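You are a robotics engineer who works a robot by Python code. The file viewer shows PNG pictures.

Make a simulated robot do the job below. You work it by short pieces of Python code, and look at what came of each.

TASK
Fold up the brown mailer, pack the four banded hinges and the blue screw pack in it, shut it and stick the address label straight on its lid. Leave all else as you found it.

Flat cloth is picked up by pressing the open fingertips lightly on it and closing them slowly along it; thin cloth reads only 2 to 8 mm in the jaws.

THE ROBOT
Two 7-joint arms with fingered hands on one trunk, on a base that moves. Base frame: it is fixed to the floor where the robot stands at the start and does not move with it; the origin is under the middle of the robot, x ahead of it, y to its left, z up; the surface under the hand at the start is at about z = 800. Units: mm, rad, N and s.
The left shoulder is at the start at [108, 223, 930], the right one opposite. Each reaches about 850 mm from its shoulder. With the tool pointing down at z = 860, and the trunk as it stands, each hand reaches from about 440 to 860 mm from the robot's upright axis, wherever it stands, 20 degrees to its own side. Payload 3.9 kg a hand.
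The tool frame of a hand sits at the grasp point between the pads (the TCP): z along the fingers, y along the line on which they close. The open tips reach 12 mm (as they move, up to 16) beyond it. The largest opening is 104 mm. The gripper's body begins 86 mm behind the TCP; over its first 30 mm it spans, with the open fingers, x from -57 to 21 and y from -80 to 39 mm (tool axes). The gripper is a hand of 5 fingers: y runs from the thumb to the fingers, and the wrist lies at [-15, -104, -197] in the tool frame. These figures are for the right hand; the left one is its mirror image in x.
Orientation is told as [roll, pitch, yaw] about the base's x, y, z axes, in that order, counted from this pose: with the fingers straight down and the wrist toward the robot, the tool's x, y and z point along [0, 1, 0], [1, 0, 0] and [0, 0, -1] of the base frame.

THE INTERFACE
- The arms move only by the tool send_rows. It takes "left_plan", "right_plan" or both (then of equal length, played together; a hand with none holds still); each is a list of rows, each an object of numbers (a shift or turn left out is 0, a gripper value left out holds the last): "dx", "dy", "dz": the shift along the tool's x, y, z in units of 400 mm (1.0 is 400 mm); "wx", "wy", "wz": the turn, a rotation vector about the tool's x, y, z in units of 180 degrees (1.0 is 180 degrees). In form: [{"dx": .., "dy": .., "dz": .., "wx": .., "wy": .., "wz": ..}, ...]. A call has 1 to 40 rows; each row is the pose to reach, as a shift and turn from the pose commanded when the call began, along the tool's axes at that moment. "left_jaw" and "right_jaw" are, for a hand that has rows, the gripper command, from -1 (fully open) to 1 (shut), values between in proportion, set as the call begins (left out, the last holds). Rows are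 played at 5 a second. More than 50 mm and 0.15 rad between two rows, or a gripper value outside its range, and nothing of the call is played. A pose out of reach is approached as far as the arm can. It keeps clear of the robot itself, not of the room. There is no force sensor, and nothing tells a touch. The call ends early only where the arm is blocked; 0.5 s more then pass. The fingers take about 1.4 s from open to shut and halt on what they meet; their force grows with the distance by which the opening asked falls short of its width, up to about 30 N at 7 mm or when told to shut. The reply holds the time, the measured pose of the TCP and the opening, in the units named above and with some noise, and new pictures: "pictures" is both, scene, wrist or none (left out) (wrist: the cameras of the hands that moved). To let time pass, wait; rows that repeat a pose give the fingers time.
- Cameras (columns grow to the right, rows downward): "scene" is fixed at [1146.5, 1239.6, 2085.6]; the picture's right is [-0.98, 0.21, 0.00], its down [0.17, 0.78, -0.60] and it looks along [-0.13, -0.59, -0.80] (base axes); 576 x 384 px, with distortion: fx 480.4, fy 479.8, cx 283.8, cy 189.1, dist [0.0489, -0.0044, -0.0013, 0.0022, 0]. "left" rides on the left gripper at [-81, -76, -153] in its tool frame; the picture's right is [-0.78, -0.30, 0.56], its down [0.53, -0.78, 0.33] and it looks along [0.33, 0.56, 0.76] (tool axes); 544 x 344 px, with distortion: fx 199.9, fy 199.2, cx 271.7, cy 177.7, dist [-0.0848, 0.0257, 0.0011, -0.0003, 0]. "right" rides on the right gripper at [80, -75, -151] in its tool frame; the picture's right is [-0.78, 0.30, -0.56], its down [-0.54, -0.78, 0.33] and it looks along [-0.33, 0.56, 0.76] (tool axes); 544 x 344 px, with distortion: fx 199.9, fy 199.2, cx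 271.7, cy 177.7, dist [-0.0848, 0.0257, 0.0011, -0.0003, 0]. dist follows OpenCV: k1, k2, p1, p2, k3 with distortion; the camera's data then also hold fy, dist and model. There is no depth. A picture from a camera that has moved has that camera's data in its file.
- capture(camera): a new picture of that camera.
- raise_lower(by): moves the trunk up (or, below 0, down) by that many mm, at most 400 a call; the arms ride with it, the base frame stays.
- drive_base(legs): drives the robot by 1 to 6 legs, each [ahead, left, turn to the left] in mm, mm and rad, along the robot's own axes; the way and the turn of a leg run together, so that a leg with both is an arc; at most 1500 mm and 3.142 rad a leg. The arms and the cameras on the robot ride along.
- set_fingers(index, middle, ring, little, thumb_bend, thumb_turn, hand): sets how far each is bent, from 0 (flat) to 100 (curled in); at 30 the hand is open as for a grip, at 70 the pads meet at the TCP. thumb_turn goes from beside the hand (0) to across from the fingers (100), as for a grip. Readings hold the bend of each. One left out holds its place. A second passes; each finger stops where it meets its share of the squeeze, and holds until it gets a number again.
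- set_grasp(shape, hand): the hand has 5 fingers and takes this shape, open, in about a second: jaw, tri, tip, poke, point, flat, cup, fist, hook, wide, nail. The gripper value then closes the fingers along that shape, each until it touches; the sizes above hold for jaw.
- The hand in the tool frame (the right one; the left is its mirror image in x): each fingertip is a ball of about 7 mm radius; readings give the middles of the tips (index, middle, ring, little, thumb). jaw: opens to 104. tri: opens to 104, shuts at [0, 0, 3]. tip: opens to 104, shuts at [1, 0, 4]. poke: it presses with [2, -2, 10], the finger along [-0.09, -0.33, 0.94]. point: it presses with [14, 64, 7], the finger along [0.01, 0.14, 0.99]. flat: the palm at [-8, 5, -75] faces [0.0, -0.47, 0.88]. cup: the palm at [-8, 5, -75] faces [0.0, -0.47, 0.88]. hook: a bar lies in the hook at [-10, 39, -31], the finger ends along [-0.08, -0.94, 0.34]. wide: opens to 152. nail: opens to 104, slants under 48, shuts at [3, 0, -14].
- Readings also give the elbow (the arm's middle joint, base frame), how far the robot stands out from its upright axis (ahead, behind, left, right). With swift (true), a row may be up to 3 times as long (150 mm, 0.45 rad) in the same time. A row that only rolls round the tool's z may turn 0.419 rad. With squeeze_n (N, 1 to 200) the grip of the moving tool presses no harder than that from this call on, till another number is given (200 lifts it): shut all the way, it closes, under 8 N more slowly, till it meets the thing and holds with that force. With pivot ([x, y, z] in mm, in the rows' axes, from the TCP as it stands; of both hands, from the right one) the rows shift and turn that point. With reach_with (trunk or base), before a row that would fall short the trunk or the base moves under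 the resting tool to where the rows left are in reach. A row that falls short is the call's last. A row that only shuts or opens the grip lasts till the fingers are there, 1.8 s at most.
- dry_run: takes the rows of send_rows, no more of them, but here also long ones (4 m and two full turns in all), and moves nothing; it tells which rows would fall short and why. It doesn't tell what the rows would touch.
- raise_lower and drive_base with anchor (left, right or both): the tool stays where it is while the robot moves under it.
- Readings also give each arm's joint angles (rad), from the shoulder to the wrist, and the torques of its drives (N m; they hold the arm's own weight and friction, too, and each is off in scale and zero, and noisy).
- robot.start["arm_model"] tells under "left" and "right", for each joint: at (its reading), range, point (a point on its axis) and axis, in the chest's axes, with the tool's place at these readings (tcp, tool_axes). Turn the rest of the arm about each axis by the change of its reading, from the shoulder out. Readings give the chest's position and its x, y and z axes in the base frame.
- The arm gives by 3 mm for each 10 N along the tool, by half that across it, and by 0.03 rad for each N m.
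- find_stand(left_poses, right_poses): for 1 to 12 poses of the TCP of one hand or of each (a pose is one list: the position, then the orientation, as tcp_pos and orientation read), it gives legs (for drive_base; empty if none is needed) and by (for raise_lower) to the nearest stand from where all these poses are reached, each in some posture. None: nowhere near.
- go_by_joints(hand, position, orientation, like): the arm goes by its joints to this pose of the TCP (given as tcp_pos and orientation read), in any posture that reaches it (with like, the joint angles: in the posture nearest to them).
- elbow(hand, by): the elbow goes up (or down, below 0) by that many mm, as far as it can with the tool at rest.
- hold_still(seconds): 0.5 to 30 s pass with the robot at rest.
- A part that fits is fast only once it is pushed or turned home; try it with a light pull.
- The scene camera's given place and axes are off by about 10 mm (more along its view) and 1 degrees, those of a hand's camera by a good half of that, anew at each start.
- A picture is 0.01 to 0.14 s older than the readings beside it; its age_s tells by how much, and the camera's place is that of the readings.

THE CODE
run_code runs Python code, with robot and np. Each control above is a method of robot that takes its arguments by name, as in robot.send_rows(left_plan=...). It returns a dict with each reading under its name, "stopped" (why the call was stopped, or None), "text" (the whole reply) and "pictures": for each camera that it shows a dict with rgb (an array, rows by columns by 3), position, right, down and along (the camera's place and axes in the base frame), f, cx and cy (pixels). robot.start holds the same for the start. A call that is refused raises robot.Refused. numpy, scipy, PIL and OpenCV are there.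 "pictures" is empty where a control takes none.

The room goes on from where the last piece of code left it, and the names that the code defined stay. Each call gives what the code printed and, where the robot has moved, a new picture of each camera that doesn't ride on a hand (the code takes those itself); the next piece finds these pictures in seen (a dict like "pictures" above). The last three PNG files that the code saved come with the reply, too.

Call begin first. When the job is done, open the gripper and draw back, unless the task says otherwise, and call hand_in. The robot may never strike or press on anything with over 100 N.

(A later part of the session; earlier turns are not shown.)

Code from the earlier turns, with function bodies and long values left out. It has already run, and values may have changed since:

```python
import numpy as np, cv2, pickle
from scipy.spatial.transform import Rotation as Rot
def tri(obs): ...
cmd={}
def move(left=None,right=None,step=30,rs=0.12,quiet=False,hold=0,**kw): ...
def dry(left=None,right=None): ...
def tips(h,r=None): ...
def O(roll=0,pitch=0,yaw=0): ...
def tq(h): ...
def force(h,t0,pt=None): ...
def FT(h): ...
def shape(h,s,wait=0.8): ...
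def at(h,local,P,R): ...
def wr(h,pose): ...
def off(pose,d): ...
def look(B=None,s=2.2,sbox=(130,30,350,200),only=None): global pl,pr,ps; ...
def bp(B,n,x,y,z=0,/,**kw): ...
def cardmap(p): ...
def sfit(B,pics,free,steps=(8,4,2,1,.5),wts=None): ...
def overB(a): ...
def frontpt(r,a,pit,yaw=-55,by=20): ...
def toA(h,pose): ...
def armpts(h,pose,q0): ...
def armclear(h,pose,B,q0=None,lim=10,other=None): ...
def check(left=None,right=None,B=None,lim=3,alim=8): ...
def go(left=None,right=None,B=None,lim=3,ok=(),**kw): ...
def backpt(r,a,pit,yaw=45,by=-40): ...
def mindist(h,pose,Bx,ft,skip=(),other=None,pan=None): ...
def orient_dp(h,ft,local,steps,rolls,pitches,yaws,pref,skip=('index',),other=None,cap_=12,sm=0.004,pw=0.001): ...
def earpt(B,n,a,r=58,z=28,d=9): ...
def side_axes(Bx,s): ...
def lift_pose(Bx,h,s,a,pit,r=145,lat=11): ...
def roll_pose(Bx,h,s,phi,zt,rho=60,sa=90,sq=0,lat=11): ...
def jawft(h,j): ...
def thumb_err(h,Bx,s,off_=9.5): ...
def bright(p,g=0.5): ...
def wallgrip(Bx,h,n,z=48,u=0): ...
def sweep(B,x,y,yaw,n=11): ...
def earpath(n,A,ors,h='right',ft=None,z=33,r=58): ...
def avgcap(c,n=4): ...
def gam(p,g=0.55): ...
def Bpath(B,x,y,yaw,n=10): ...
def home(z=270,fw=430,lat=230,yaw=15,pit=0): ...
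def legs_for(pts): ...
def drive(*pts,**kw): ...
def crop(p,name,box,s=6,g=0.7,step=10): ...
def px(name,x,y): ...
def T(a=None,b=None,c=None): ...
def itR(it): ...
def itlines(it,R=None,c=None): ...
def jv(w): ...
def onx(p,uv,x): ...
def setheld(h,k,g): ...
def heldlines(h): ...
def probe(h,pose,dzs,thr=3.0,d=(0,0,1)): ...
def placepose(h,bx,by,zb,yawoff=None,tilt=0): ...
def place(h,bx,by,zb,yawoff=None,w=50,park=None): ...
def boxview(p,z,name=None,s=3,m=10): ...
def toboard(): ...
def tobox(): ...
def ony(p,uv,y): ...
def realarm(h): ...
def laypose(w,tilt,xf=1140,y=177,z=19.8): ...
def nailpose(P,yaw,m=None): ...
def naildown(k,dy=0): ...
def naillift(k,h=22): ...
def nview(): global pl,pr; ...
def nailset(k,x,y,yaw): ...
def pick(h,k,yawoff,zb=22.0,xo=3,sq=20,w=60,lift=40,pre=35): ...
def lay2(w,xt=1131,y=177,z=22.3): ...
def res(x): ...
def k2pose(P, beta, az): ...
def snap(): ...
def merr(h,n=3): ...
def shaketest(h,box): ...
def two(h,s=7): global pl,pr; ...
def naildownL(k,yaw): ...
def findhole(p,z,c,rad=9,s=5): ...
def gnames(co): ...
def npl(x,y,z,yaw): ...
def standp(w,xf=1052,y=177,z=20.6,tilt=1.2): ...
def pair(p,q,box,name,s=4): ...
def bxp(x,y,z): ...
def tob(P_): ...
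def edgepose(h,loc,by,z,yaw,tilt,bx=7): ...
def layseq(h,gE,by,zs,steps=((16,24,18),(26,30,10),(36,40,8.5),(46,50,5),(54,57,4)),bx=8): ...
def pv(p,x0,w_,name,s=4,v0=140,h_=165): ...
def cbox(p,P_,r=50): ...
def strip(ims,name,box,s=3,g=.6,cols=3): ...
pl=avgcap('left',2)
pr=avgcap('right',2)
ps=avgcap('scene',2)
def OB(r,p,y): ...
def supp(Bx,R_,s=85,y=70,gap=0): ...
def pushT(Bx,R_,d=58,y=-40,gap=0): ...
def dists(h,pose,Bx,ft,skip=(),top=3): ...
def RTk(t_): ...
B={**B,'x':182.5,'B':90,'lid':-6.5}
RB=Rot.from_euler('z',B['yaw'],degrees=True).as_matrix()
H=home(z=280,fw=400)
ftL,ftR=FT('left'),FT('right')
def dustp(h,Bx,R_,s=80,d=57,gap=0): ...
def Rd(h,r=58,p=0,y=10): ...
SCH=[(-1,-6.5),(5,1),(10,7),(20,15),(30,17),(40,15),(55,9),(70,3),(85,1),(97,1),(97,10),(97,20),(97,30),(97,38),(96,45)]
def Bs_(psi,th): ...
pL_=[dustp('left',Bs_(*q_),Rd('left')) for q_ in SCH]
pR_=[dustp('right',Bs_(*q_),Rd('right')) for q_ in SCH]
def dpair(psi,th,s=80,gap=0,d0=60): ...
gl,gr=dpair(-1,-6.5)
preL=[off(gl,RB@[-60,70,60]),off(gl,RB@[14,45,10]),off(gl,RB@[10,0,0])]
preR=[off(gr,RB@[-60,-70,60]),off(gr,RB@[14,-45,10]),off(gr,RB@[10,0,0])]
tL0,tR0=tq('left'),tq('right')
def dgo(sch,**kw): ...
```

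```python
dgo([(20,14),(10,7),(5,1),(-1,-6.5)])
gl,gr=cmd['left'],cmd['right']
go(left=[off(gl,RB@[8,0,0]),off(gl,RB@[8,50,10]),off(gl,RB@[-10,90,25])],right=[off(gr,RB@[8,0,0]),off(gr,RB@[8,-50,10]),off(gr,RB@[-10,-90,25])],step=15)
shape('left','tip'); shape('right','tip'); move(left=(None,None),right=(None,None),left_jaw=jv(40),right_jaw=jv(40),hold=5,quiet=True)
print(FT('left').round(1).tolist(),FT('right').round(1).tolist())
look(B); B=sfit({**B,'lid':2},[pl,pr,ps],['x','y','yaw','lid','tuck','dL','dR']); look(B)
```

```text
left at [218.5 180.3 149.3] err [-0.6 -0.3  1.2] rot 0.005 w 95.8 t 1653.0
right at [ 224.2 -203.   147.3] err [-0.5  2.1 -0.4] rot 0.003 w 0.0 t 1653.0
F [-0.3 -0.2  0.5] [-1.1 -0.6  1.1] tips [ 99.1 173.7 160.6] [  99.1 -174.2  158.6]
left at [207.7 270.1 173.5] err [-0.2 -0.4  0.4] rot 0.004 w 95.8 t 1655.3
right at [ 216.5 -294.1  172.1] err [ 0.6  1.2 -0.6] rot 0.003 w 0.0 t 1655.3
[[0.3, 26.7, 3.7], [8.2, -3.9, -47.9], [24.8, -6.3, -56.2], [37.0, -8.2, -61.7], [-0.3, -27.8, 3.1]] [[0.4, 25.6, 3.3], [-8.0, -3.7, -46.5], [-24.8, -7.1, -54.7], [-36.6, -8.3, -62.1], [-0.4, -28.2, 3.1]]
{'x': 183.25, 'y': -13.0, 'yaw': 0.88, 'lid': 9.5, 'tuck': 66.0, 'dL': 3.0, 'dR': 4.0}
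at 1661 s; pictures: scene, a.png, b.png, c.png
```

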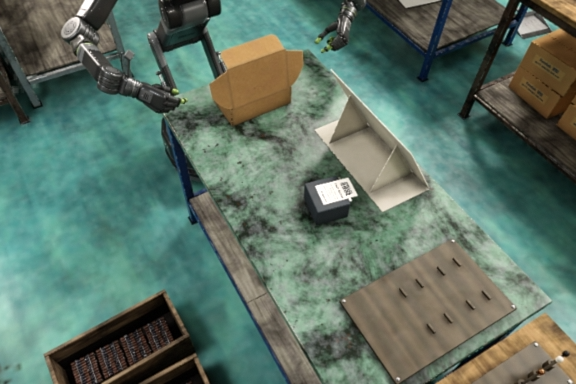

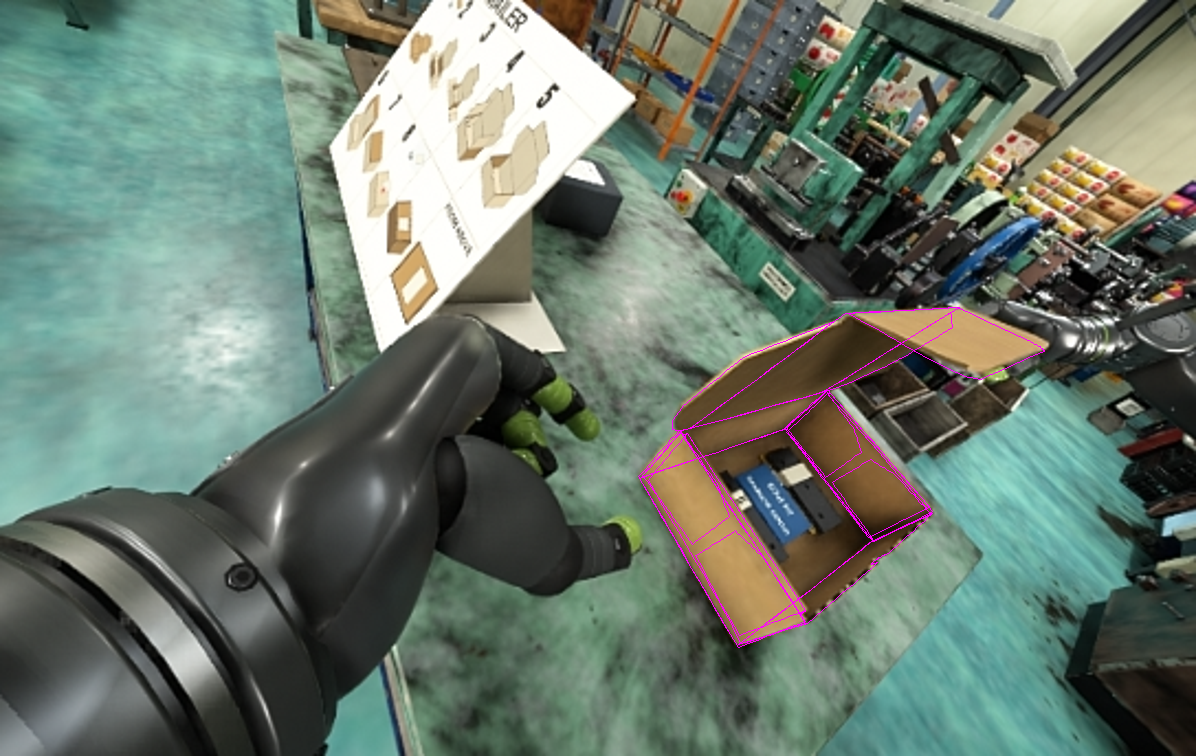

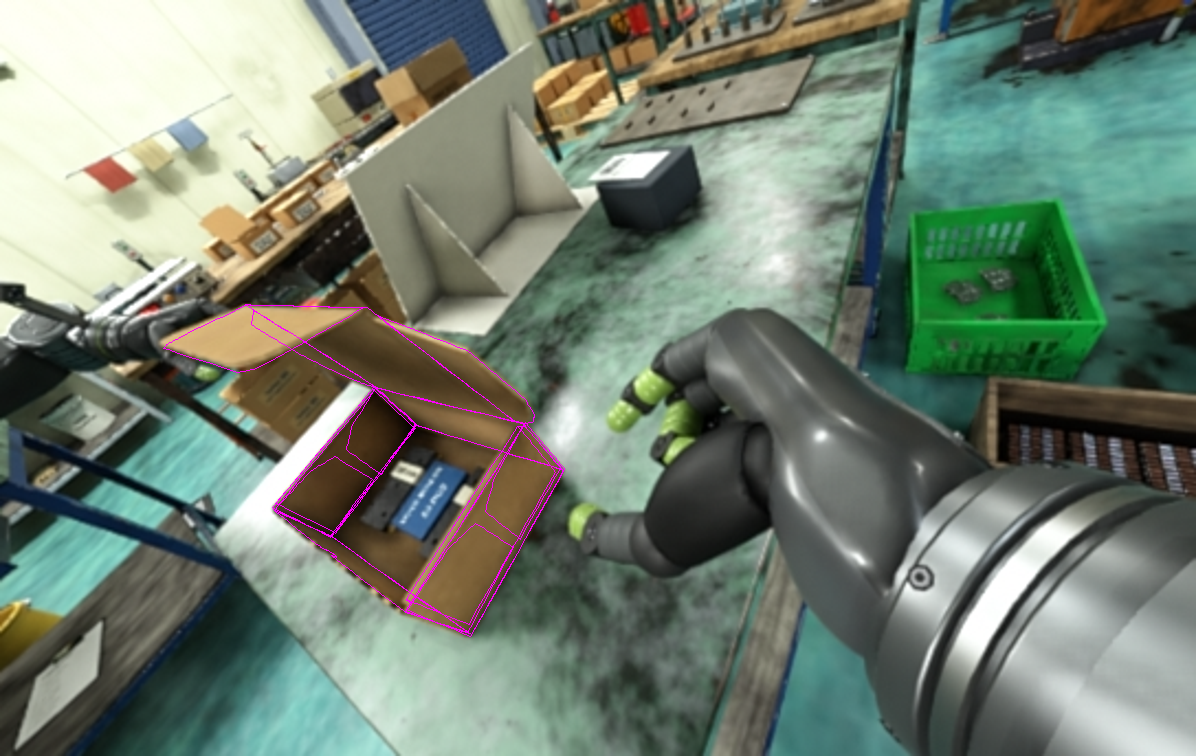

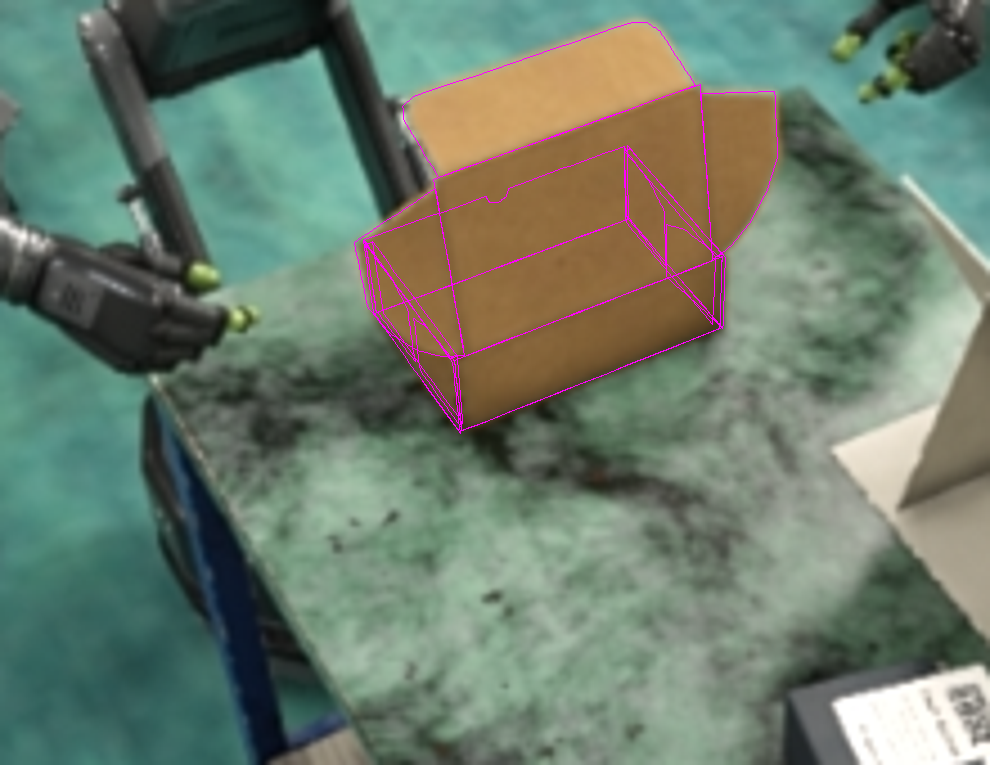

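```python
B={**B,'x':183,'y':-12.3,'yaw':0.8,'dL':2,'dR':2}; RB=Rot.from_euler('z',B['yaw'],degrees=True).as_matrix()
def Rx_(a): return Rot.from_euler('x',a,degrees=True).as_matrix()
def Ry_(a): return Rot.from_euler('y',a,degrees=True).as_matrix()
def Rz_(a): return Rot.from_euler('z',a,degrees=True).as_matrix()
def pinchD(h,psi,th,s=100,d=52,k=0.72,back=0):
    sg=1 if h=='right' else -1
    R_=RB@Ry_(-9)@Rz_(-sg*k*psi)@O(sg*70,0,0)
    return at(h,[0,0,3.5+back],bp(Bs_(psi,th),'dR' if h=='right' else 'dL',161+s,-sg*(115+d),0),R_)
ftTip={'right':np.array([[0.5,8.5,4],[-8,-3.7,-46.5],[-24.8,-7.1,-54.7],[-36.6,-8.3,-62.1],[-0.4,-8.5,3.1]])}; ftTip['left']=ftTip['right']*[-1,1,1]
SCH2=[(2,9.5),(6,17),(14,19),(25,17),(40,12),(55,8),(70,6),(80,6),(88,6)]
for q_ in SCH2: print(q_,tob(pinchD('right',*q_)[0]).round(),dists('right',pinchD('right',*q_),Bs_(*q_),ftTip['right'],top=3),tob(wr('right',pinchD('right',*q_))).round())
pL_=[pinchD('left',2,9.5,back=50)]+[pinchD('left',*q_) for q_ in SCH2]; pR_=[pinchD('right',2,9.5,back=50)]+[pinchD('right',*q_) for q_ in SCH2]
print(dry(left=pL_,right=pR_)); print(check(left=pL_[:2],right=pR_[:2],B=B))
```

```text
(2, 9.5) [  63. -170.  180.] [(-0.5, 'dR:index'), (43.0, 'lid:index'), (72.1, 'tuck:index')] [ -53. -358.  216.]
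(6, 17) [  47. -170.  176.] [(-0.6, 'dR:thumb'), (42.8, 'lid:index'), (72.6, 'tuck:thumb')] [ -78. -352.  210.]
(14, 19) [  36. -169.  172.] [(-0.6, 'dR:thumb'), (42.5, 'lid:index'), (72.5, 'tuck:thumb')] [-106. -338.  203.]
(25, 17) [  30. -165.  171.] [(-0.7, 'dR:index'), (42.0, 'lid:index'), (72.2, 'tuck:index')] [-134. -314.  199.]
(40, 12) [  26. -158.  172.] [(-0.8, 'dR:index'), (41.4, 'lid:index'), (71.0, 'tuck:index')] [-163. -274.  196.]
(55, 8) [  23. -147.  174.] [(-1.0, 'dR:index'), (40.8, 'lid:index'), (69.3, 'tuck:index')] [-184. -228.  196.]
(70, 6) [  20. -135.  176.] [(-1.2, 'dR:index'), (40.2, 'lid:index'), (67.1, 'tuck:index')] [-199. -176.  195.]
(80, 6) [  17. -126.  175.] [(-1.4, 'dR:index'), (39.8, 'lid:index'), (65.8, 'tuck:index')] [-205. -140.  194.]
(88, 6) [  16. -118.  175.] [(-1.5, 'dR:index'), (39.5, 'lid:index'), (64.5, 'sR:little')] [-206. -111.  194.]
every row is in reach
left fingertips at the last pose, as now bent (base frame): [[807.0, -154.0, 976.0], [831.0, -210.0, 977.0], [831.0, -222.0, 962.0], [830.0, -230.0, 951.0], [862.0, -163.0, 973.0]]
right fingertips at the last pose, as now bent (base frame): [[1073.0, -67.0, 976.0], [1087.0, -125.0, 976.0], [1094.0, -134.0, 961.0], [1100.0, -141.0, 952.0], [1035.0, -105.0, 972.0]]
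{}
at 1661 s; pictures: scene
```

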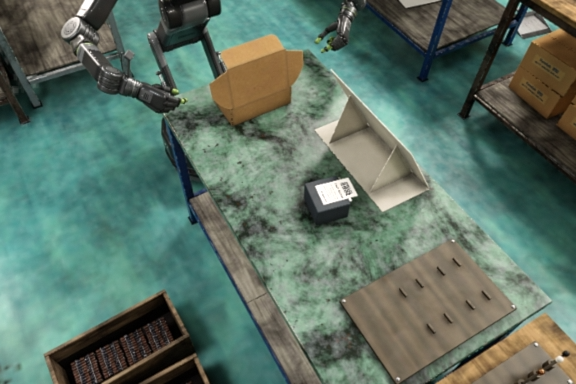

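```python
go(left=pL_[:1],right=pR_[:1],B=B,step=20); go(left=pL_[1:2],right=pR_[1:2],step=10,hold=1)
go(left=(None,None),right=(None,None),left_jaw=jv(12),right_jaw=jv(12),hold=2,quiet=True)
go(left=(None,None),right=(None,None),left_jaw=1,right_jaw=1,squeeze_n=16,hold=3); tL0,tR0=tq('left'),tq('right')
print([tob(q_).round(1).tolist() for q_ in tips('left')[[0,4]]],[tob(q_).round(1).tolist() for q_ in tips('right')[[0,4]]])
def pgo(sch,dd=0):
    go(left=[pinchD('left',*q_,d=52-dd) for q_ in sch],right=[pinchD('right',*q_,d=52-dd) for q_ in sch],step=4,rs=0.04,hold=2)
    print('F',force('left',tL0).round(1),force('right',tR0).round(1),[tob(q_).round(1).tolist() for q_ in tips('left')[[0,4]]],[tob(q_).round(1).tolist() for q_ in tips('right')[[0,4]]])
pgo([(6,17)]); pgo([(14,19),(25,17),(40,12)],dd=1.5)
look(Bs_(40,12)); Bl=sfit(Bs_(36,14),[pl,pr,ps],['x','y','yaw','lid','dL','dR'])
```

```text
left at [239.3 206.2 197.3] err [0.2 0.5 0.6] rot 0.002 w 37.1 t 1662.7
right at [ 246.  -226.5  197. ] err [0.9 2.2 0.3] rot 0.002 w 40.4 t 1662.7
left at [244.2 159.1 180.2] err [0.7 0.2 0.2] rot 0.002 w 37.1 t 1664.4
right at [ 248.6 -178.2  179.2] err [ 0.3  3.5 -0.8] rot 0.002 w 40.4 t 1664.4
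left at [244.5 158.6 180.2] err [ 0.9 -0.3  0.2] rot 0.003 w 0.3 t 1668.9
right at [ 248.8 -178.1  178.7] err [ 0.5  3.5 -1.3] rot 0.003 w 0.0 t 1668.9
[[70.2, 165.6, 181.9], [58.0, 168.3, 178.3]] [[70.1, -162.0, 180.5], [58.2, -164.2, 176.7]]
left at [225.6 158.5 176.1] err [-1.6  0.2  0.4] rot 0.003 w 0.3 t 1670.4
right at [ 232.5 -180.4  174.7] err [ 0.5  1.2 -1. ] rot 0.009 w 0.0 t 1670.4
F [ 1.7 -1.7  0.6] [-0.2  0.8  0.6] [[51.6, 166.2, 177.8], [39.3, 168.2, 174.2]] [[54.0, -164.3, 176.5], [42.2, -166.4, 172.8]]
left at [208.4 149.6 173.2] err [0.3 5.  0.7] rot 0.009 w 0.1 t 1673.3
right at [ 213.  -170.3  173.3] err [ 0.6 -1.8  0.8] rot 0.012 w 0.0 t 1673.3
F [11.4  2.7 -6.2] [ 2.5 -6.8 -3.5] [[35.3, 161.6, 175.3], [23.9, 157.1, 172.8]] [[37.0, -158.6, 175.2], [25.3, -154.0, 173.2]]
{'x': 176.75, 'y': -11.3, 'yaw': 1.3, 'lid': 11.5, 'dL': 31.0, 'dR': 32.5}
at 1673 s; pictures: scene, a.png, b.png, c.png
```

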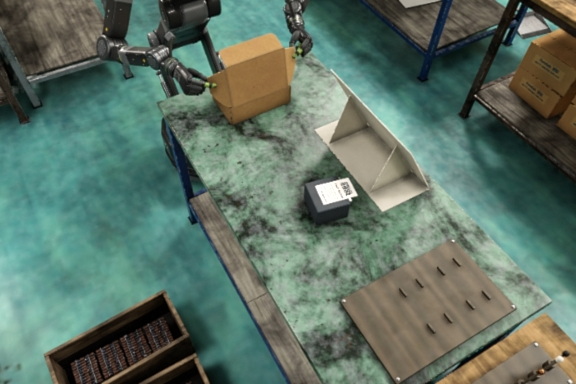

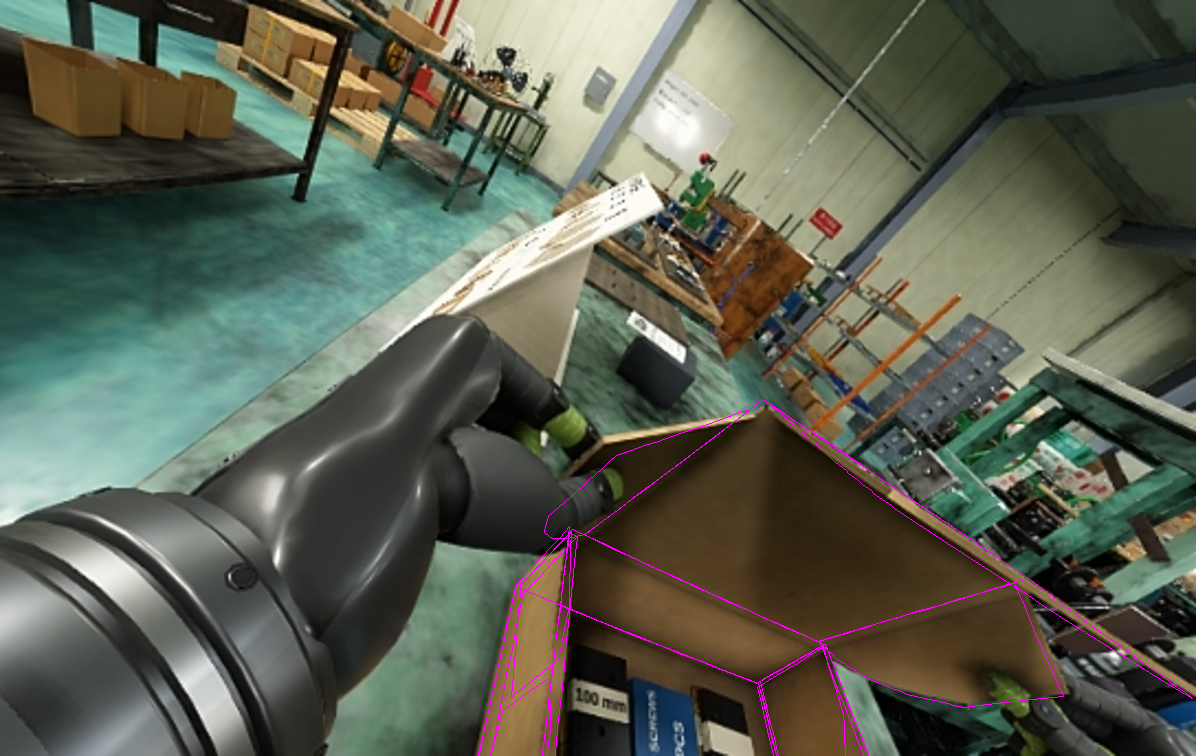

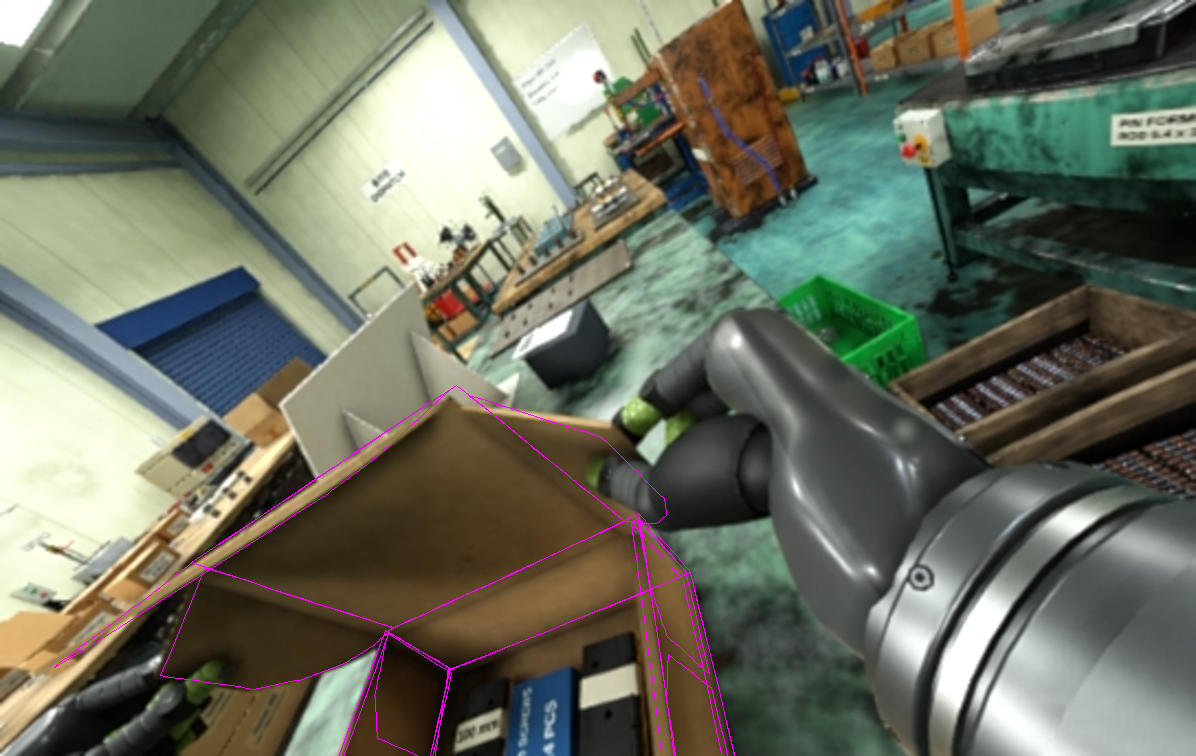

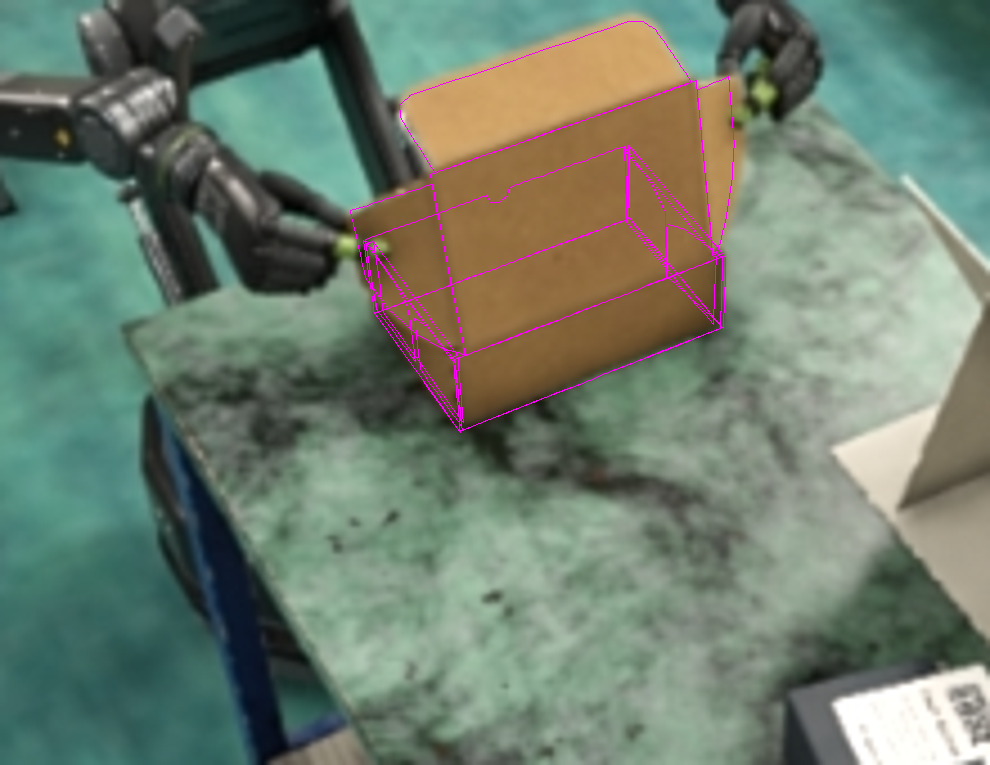

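```python
pgo([(55,7),(70,4),(80,3),(90,3)],dd=1)
Bl=sfit({**Bs_(86,6),'x':179},[avgcap('left',1),avgcap('right',1),avgcap('scene',1)],['x','y','yaw','lid','dL','dR']); look(Bl)
```

```text
left at [200.7 109.5 179.2] err [-2.8  5.1  0.8] rot 0.011 w 1.1 t 1677.6
right at [ 206.1 -128.3  178.8] err [-0.7  0.1  0.4] rot 0.014 w 0.0 t 1677.6
F [11.4  6.7 -7.1] [29.7 -6.1 -8.2] [[24.6, 124.1, 179.9], [19.6, 112.5, 180.1]] [[28.9, -120.3, 181.4], [22.3, -109.0, 179.7]]
{'x': 174.5, 'y': -9.3, 'yaw': 0.8, 'lid': -3.5, 'dL': 84.5, 'dR': 86.5}
at 1678 s; pictures: scene, a.png, b.png, c.png
```

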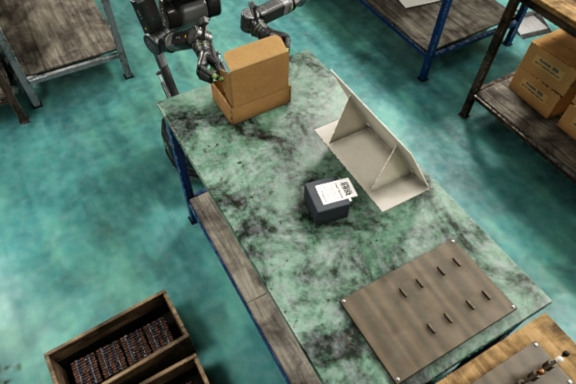

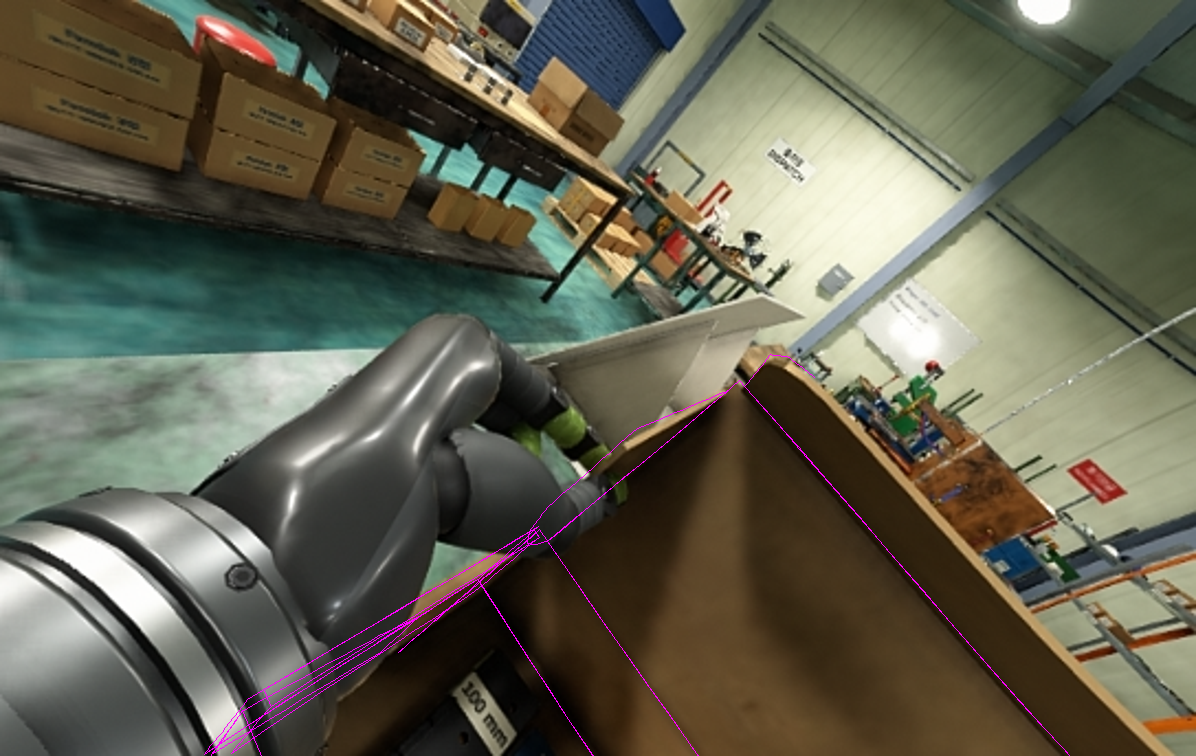

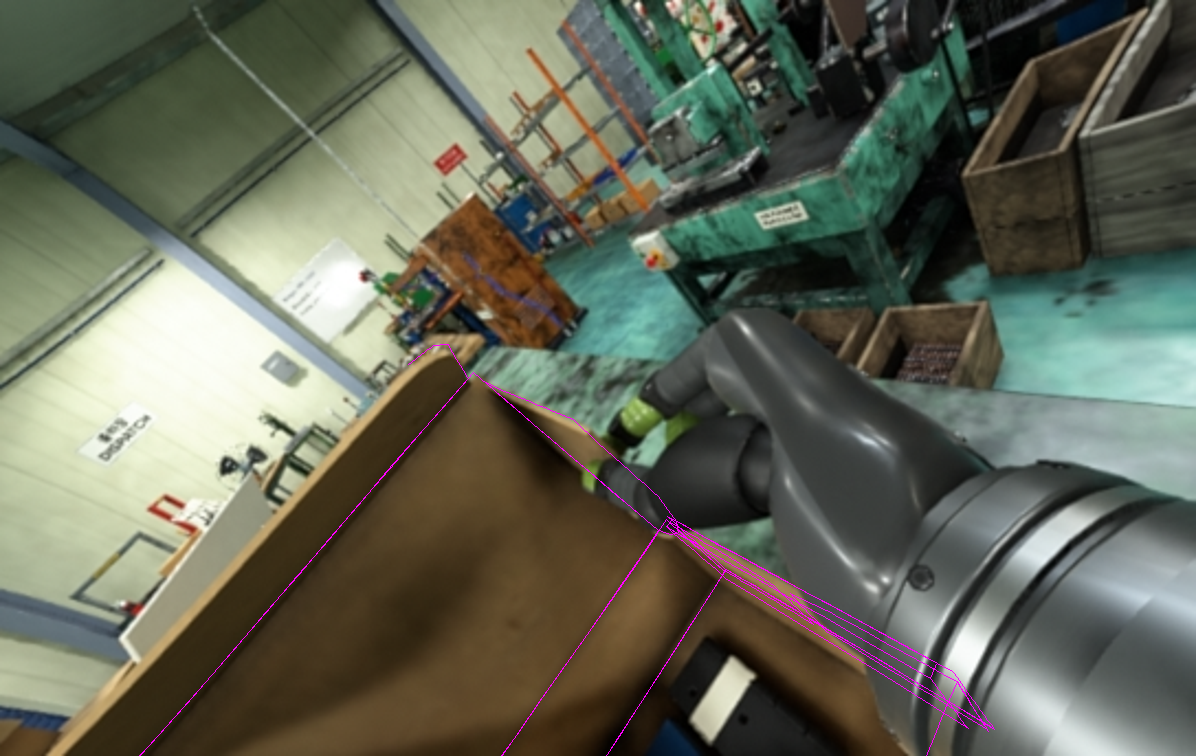

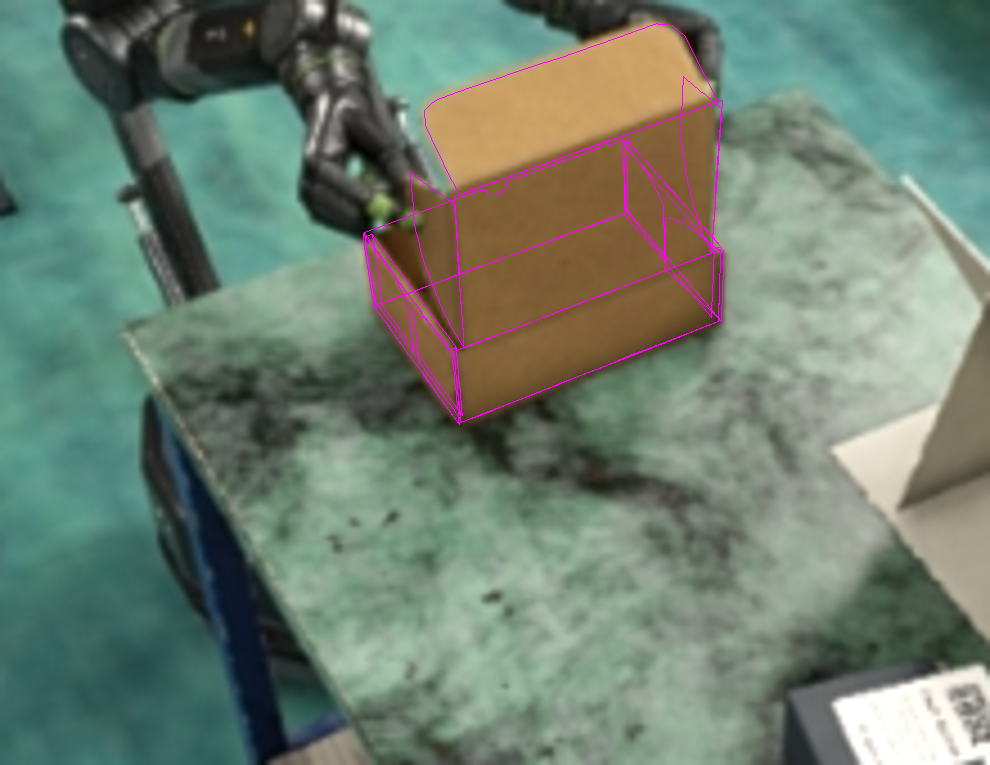

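```python
pgo([(80,3),(70,4),(58,6)],dd=0)
go(left=(None,None),right=(None,None),left_jaw=jv(36),right_jaw=jv(36),hold=4)
go(left=[pinchD('left',52,6,back=25),pinchD('left',52,6,back=70)],right=[pinchD('right',52,6,back=25),pinchD('right',52,6,back=70)],step=10)
gl,gr=(bxp(-30,260,200),Rd('left')),(bxp(-30,-260,200),Rd('right'))
go(left=[gl],right=[gr],B={**Bl,'dL':50,'dR':50,'lid':6},step=20,rs=0.08)
shape('left','point'); shape('right','point'); ftL,ftR=FT('left'),FT('right')
look(B); B=sfit({**Bl,'lid':6,'dL':50,'dR':50},[pl,pr,ps],['x','y','yaw','B','lid','tuck','dL','dR']); look(B)
```

```text
left at [203.7 134.1 176.8] err [-2.2  1.1  0.6] rot 0.008 w 0.4 t 1681.2
right at [ 209.9 -155.2  176.1] err [ 0.1  1.7 -0.1] rot 0.004 w 0.0 t 1681.2
F [ 9.5  1.6 -6. ] [10.2  3.  -1. ] [[28.2, 146.8, 178.2], [19.5, 138.5, 176.4]] [[31.7, -143.8, 177.8], [21.2, -136.2, 175.5]]
left at [206.2 133.5 176.6] err [0.4 0.4 0.4] rot 0.007 w 36.5 t 1683.6
right at [ 210.4 -155.   176.7] err [0.6 2.  0.5] rot 0.003 w 34.6 t 1683.6
left at [165.  189.3 193.8] err [-0.  -0.  -0.1] rot 0.006 w 36.5 t 1686.3
right at [ 173.  -212.3  192.9] err [ 2.3  2.1 -1. ] rot 0.003 w 34.6 t 1686.3
left at [150.4 246.7 199.7] err [ 1.1 -0.6 -0.3] rot 0.007 w 36.5 t 1690.2
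right at [ 157.3 -272.   199.5] err [ 0.6  0.7 -0.5] rot 0.004 w 34.6 t 1690.2
{'x': 177.75, 'y': -9.8, 'yaw': 0.8, 'B': 94.0, 'lid': -2.75, 'tuck': 69.0, 'dL': 74.0, 'dR': 61.5}
at 1695 s; pictures: scene, a.png, b.png, c.png
```

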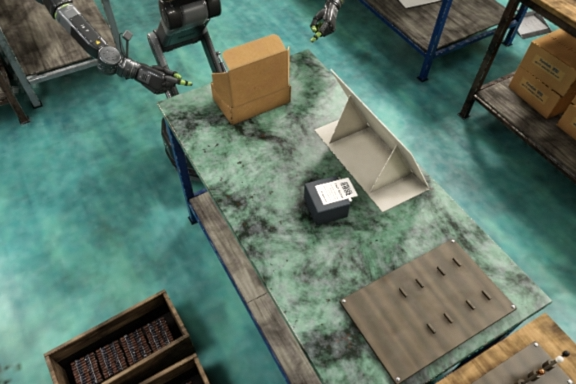

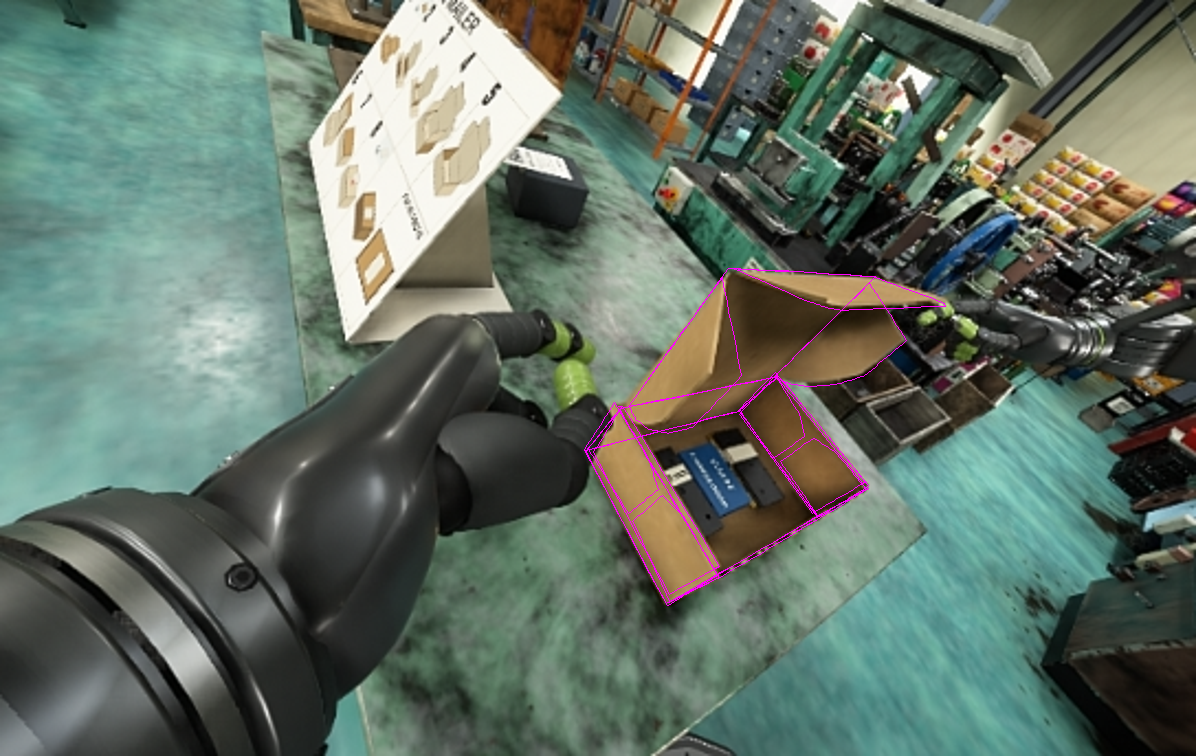

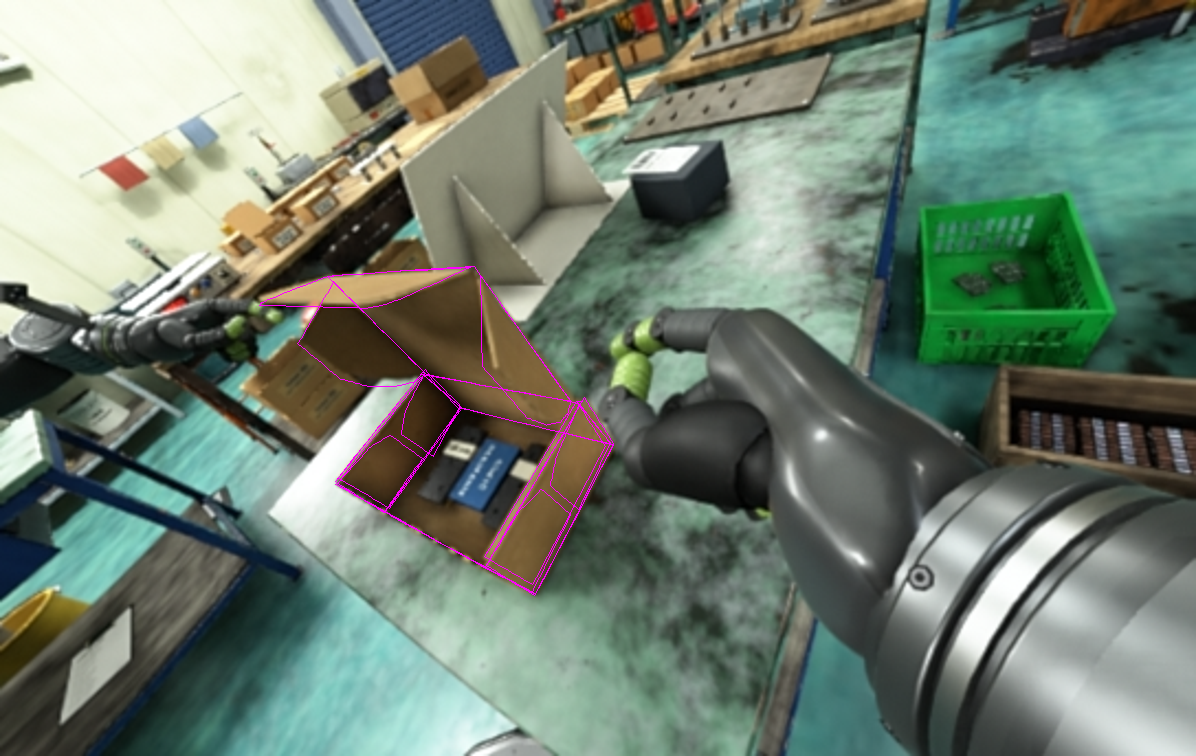

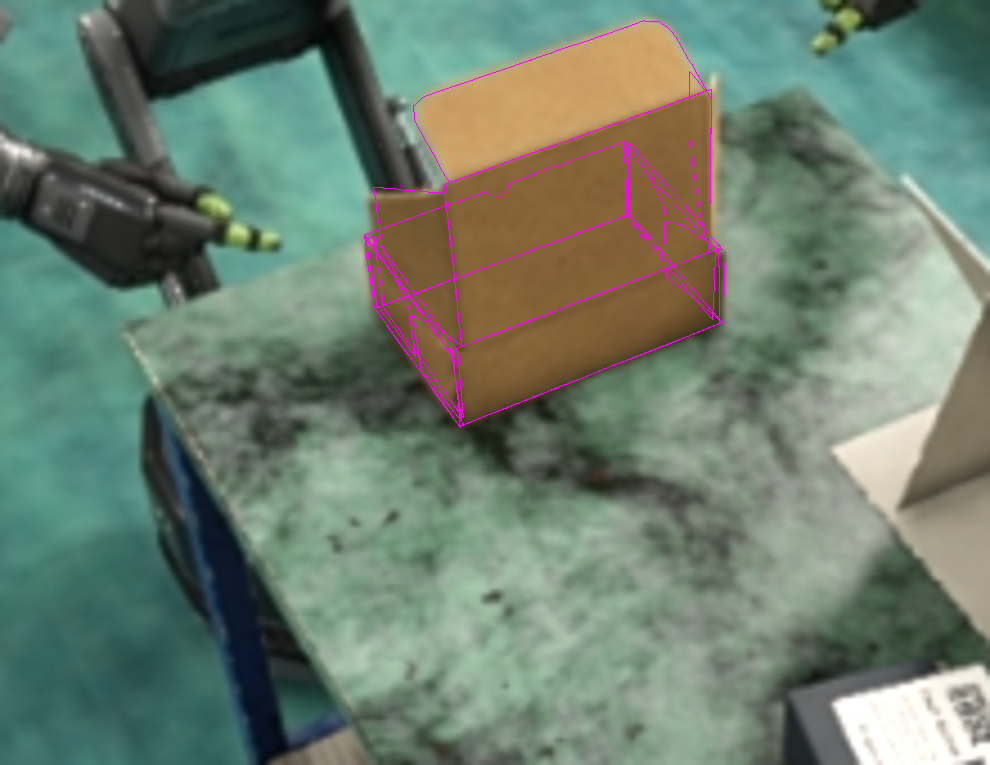

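```python
def L2(a=None,b=None,c=None):
    ob=[]
    if a: ob.append((pl,((a[0]+.5)/2.2-.5,(a[1]+.5)/2.2-.5)))
    if b: ob.append((pr,((b[0]+.5)/2.2-.5,(b[1]+.5)/2.2-.5)))
    if c: ob.append((ps,((c[0]+.5)/4.5-.5+130,(c[1]+.5)/4.5-.5+30)))
    X_,r_=tri(ob); return X_,np.round(r_,1)
RB=Rz_(B['yaw'])
for n_,a_,b_,c_ in (('dL',(713,372),(300,343),(716,76)),('dR',(907,340),(496,368),(368,196)),('tuckL',(727,269),(333,279),(711,90)),('tuckR',(870,282),(475,266),(445,183)),('hingeL',(622,406),(424,373),(722,252)),('hingeR',(778,377),(583,402),(456,350))):
    X_,r_=L2(a_,b_,c_); print(n_,tob(X_).round(1),r_)
for psi in (50,55,60): print(psi,tob(bp({**B,'B':90,'lid':2},'dL',289,184,dL=psi)).round(1),tob(bp({**B,'B':90,'lid':2},'lid',320,115)).round(1))
```

```text
dL [ 14.7 152.4 201.7] [2.4 2.4 1.9]
dR [  15.2 -155.4  204.2] [1.2 0.7 1.1]
tuckL [ 73.4 113.9 236.8] [0.8 2.6 2.2]
tuckR [  72.2 -113.1  236.8] [3.8 2.8 2.5]
hingeL [ 78.6 123.2  80.2] [2.  0.8 2.3]
hingeR [  77.5 -123.9   79.8] [1.8 2.9 3. ]
50 [ 24.2 159.4 206.6] [ 76.  115.  239.4]
55 [ 20.5 154.6 206.4] [ 76.  115.  239.4]
60 [ 17.3 149.5 206.3] [ 76.  115.  239.4]
at 1695 s; pictures: none, as the robot has not moved
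```

```python
B={**B,'x':176.2,'y':-10.3,'B':90.5,'lid':3.5,'tuck':67,'dL':56,'dR':56}; RB=Rz_(B['yaw'])
def dpair(psi,th,s=92,gap=0,d0=57):
    Bx=Bs_(psi,th); d_=d0-0.11*max(psi-56,0)
    return dustp('left',Bx,Rd('left'),s=s,d=d_,gap=gap),dustp('right',Bx,Rd('right'),s=s,d=d_,gap=gap)
a_=dpair(56,3.5,gap=30); b_=dpair(56,3.5,gap=6)
go(left=[a_[0],b_[0]],right=[a_[1],b_[1]],B=B,step=12,hold=2); tL0,tR0=tq('left'),tq('right')
dgo([(56,3.5),(65,5),(75,6),(85,6),(93,6),(100,6)])
look(Bs_(96,6))
```

```text
left at [147.4 167.4 158. ] err [-0.7  0.7  0.7] rot 0.007 w 0.0 t 1697.9
right at [ 155.1 -186.7  155.9] err [ 1.8  1.1 -2.3] rot 0.002 w 0.0 t 1697.9
left at [131.8 123.5 153.4] err [ 0.6  1.7 -0.3] rot 0.009 w 0.0 t 1701.6
right at [ 136.5 -141.1  153.6] err [ 1.3  2.4 -0.9] rot 0.003 w 96.0 t 1701.6
F [-1.4  4.   1.7] [ 2.5 -1.9  0.1] tips [ 18.6 116.3 165.4] [  20.8 -112.3  165.5]
at 1702 s; pictures: scene, a.png, b.png, c.png
```

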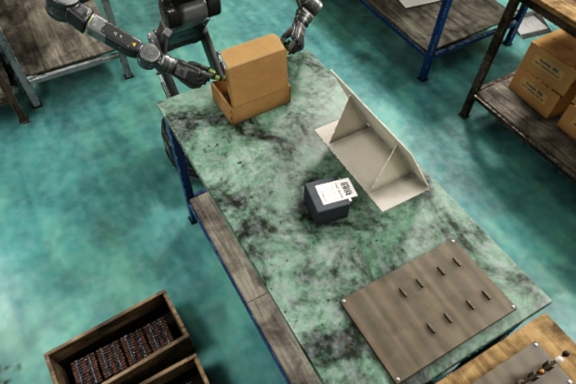

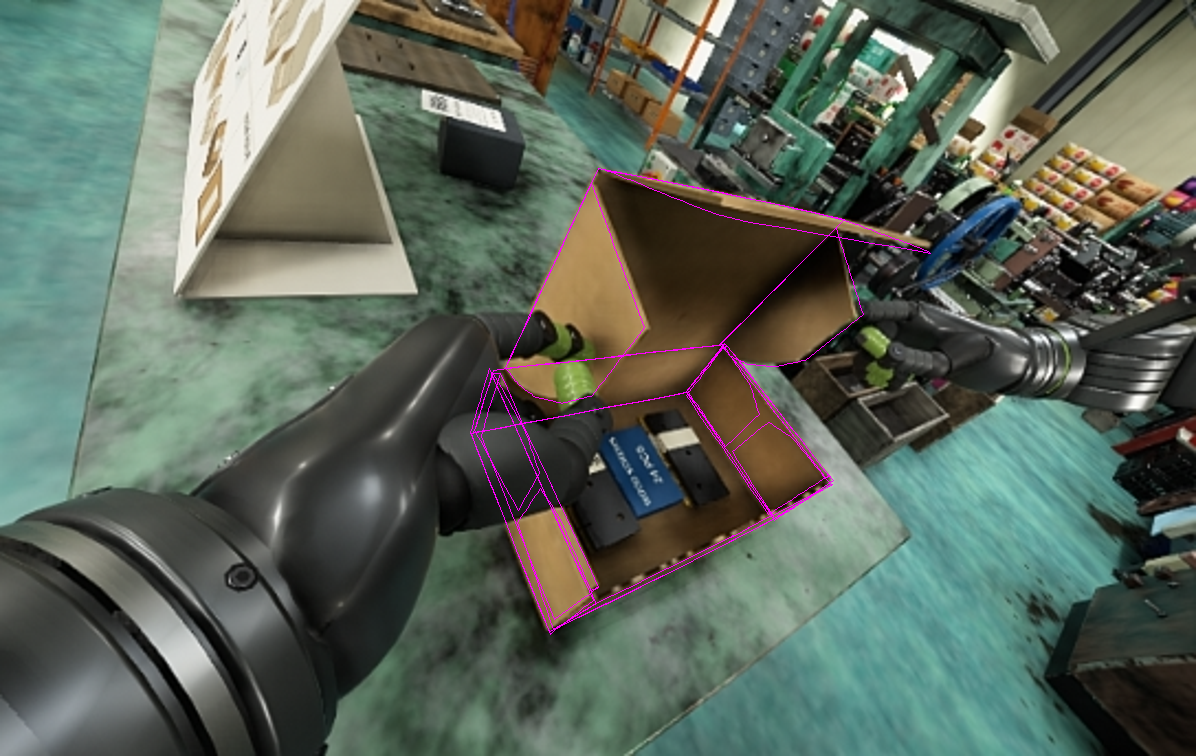

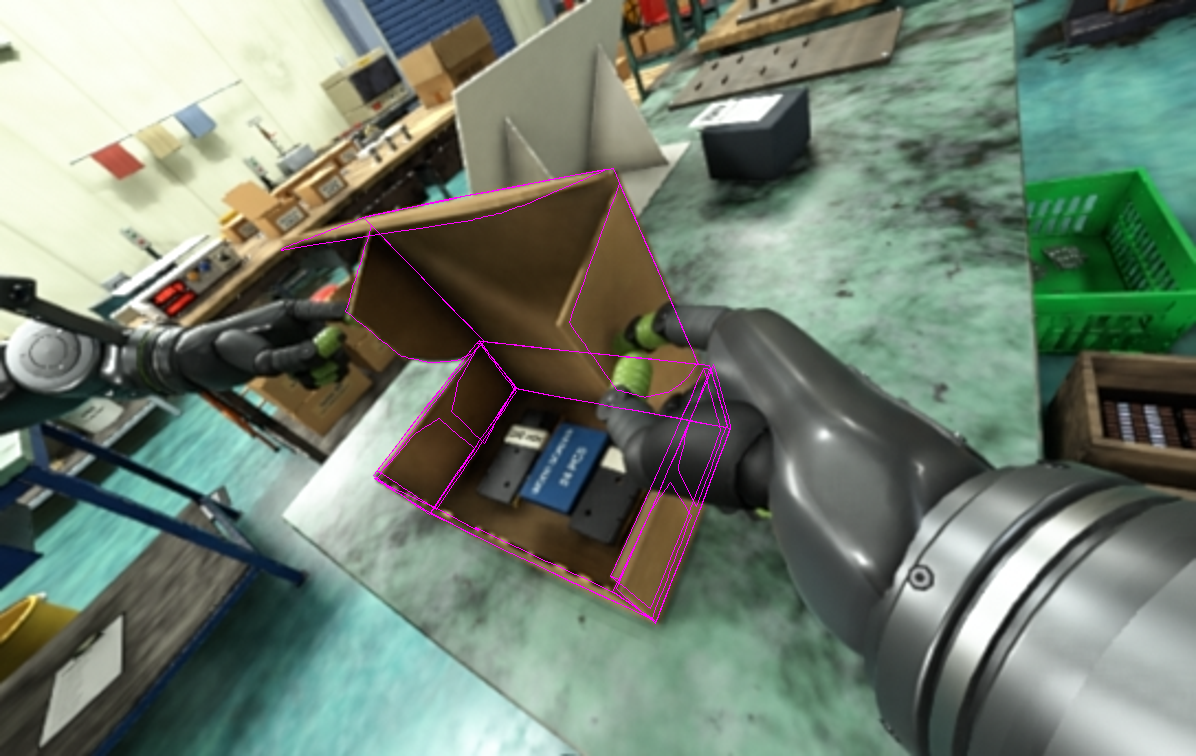

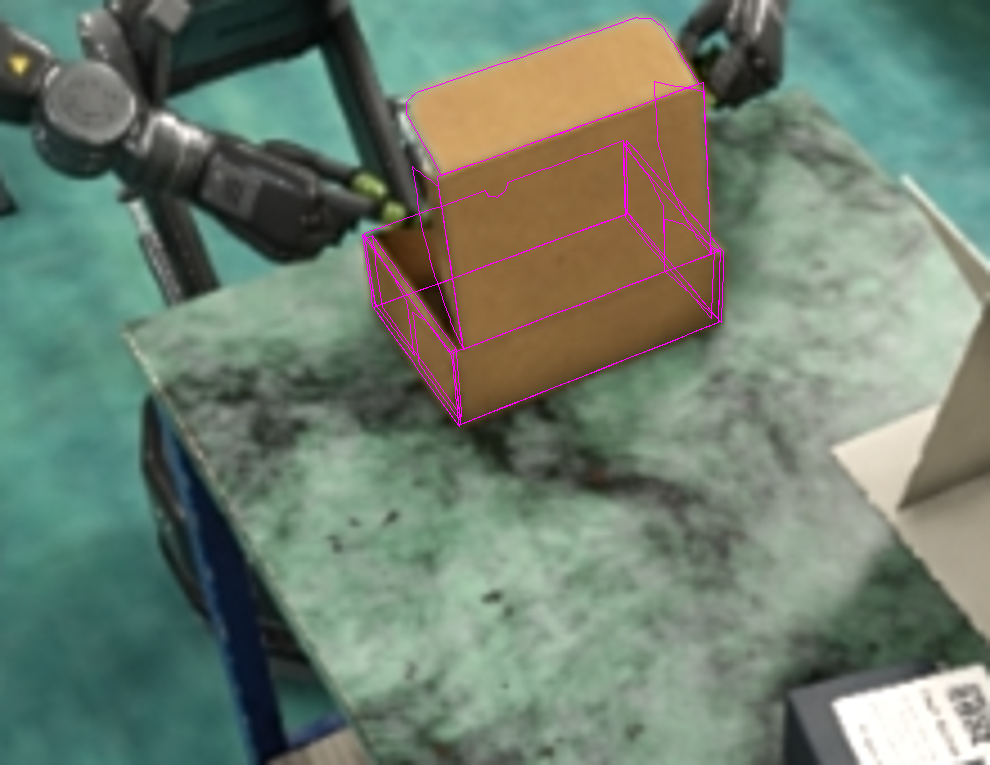

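```python
dgo([(100,12),(100,20),(100,28),(100,36)])
look(Bs_(97,36))
```

```text
left at [ 96.  120.8 109.7] err [-0.9 -0.6 -1.1] rot 0.006 w 0.0 t 1704.6
right at [ 101.7 -143.1  110.2] err [ 0.8  0.9 -1.4] rot 0.002 w 96.0 t 1704.6
F [-1.5  1.9  1.9] [ 4.6  4.4 -1.6] tips [-17.3 113.7 121.7] [ -16.4 -113.   121.4]
at 1705 s; pictures: scene, a.png, b.png, c.png
```

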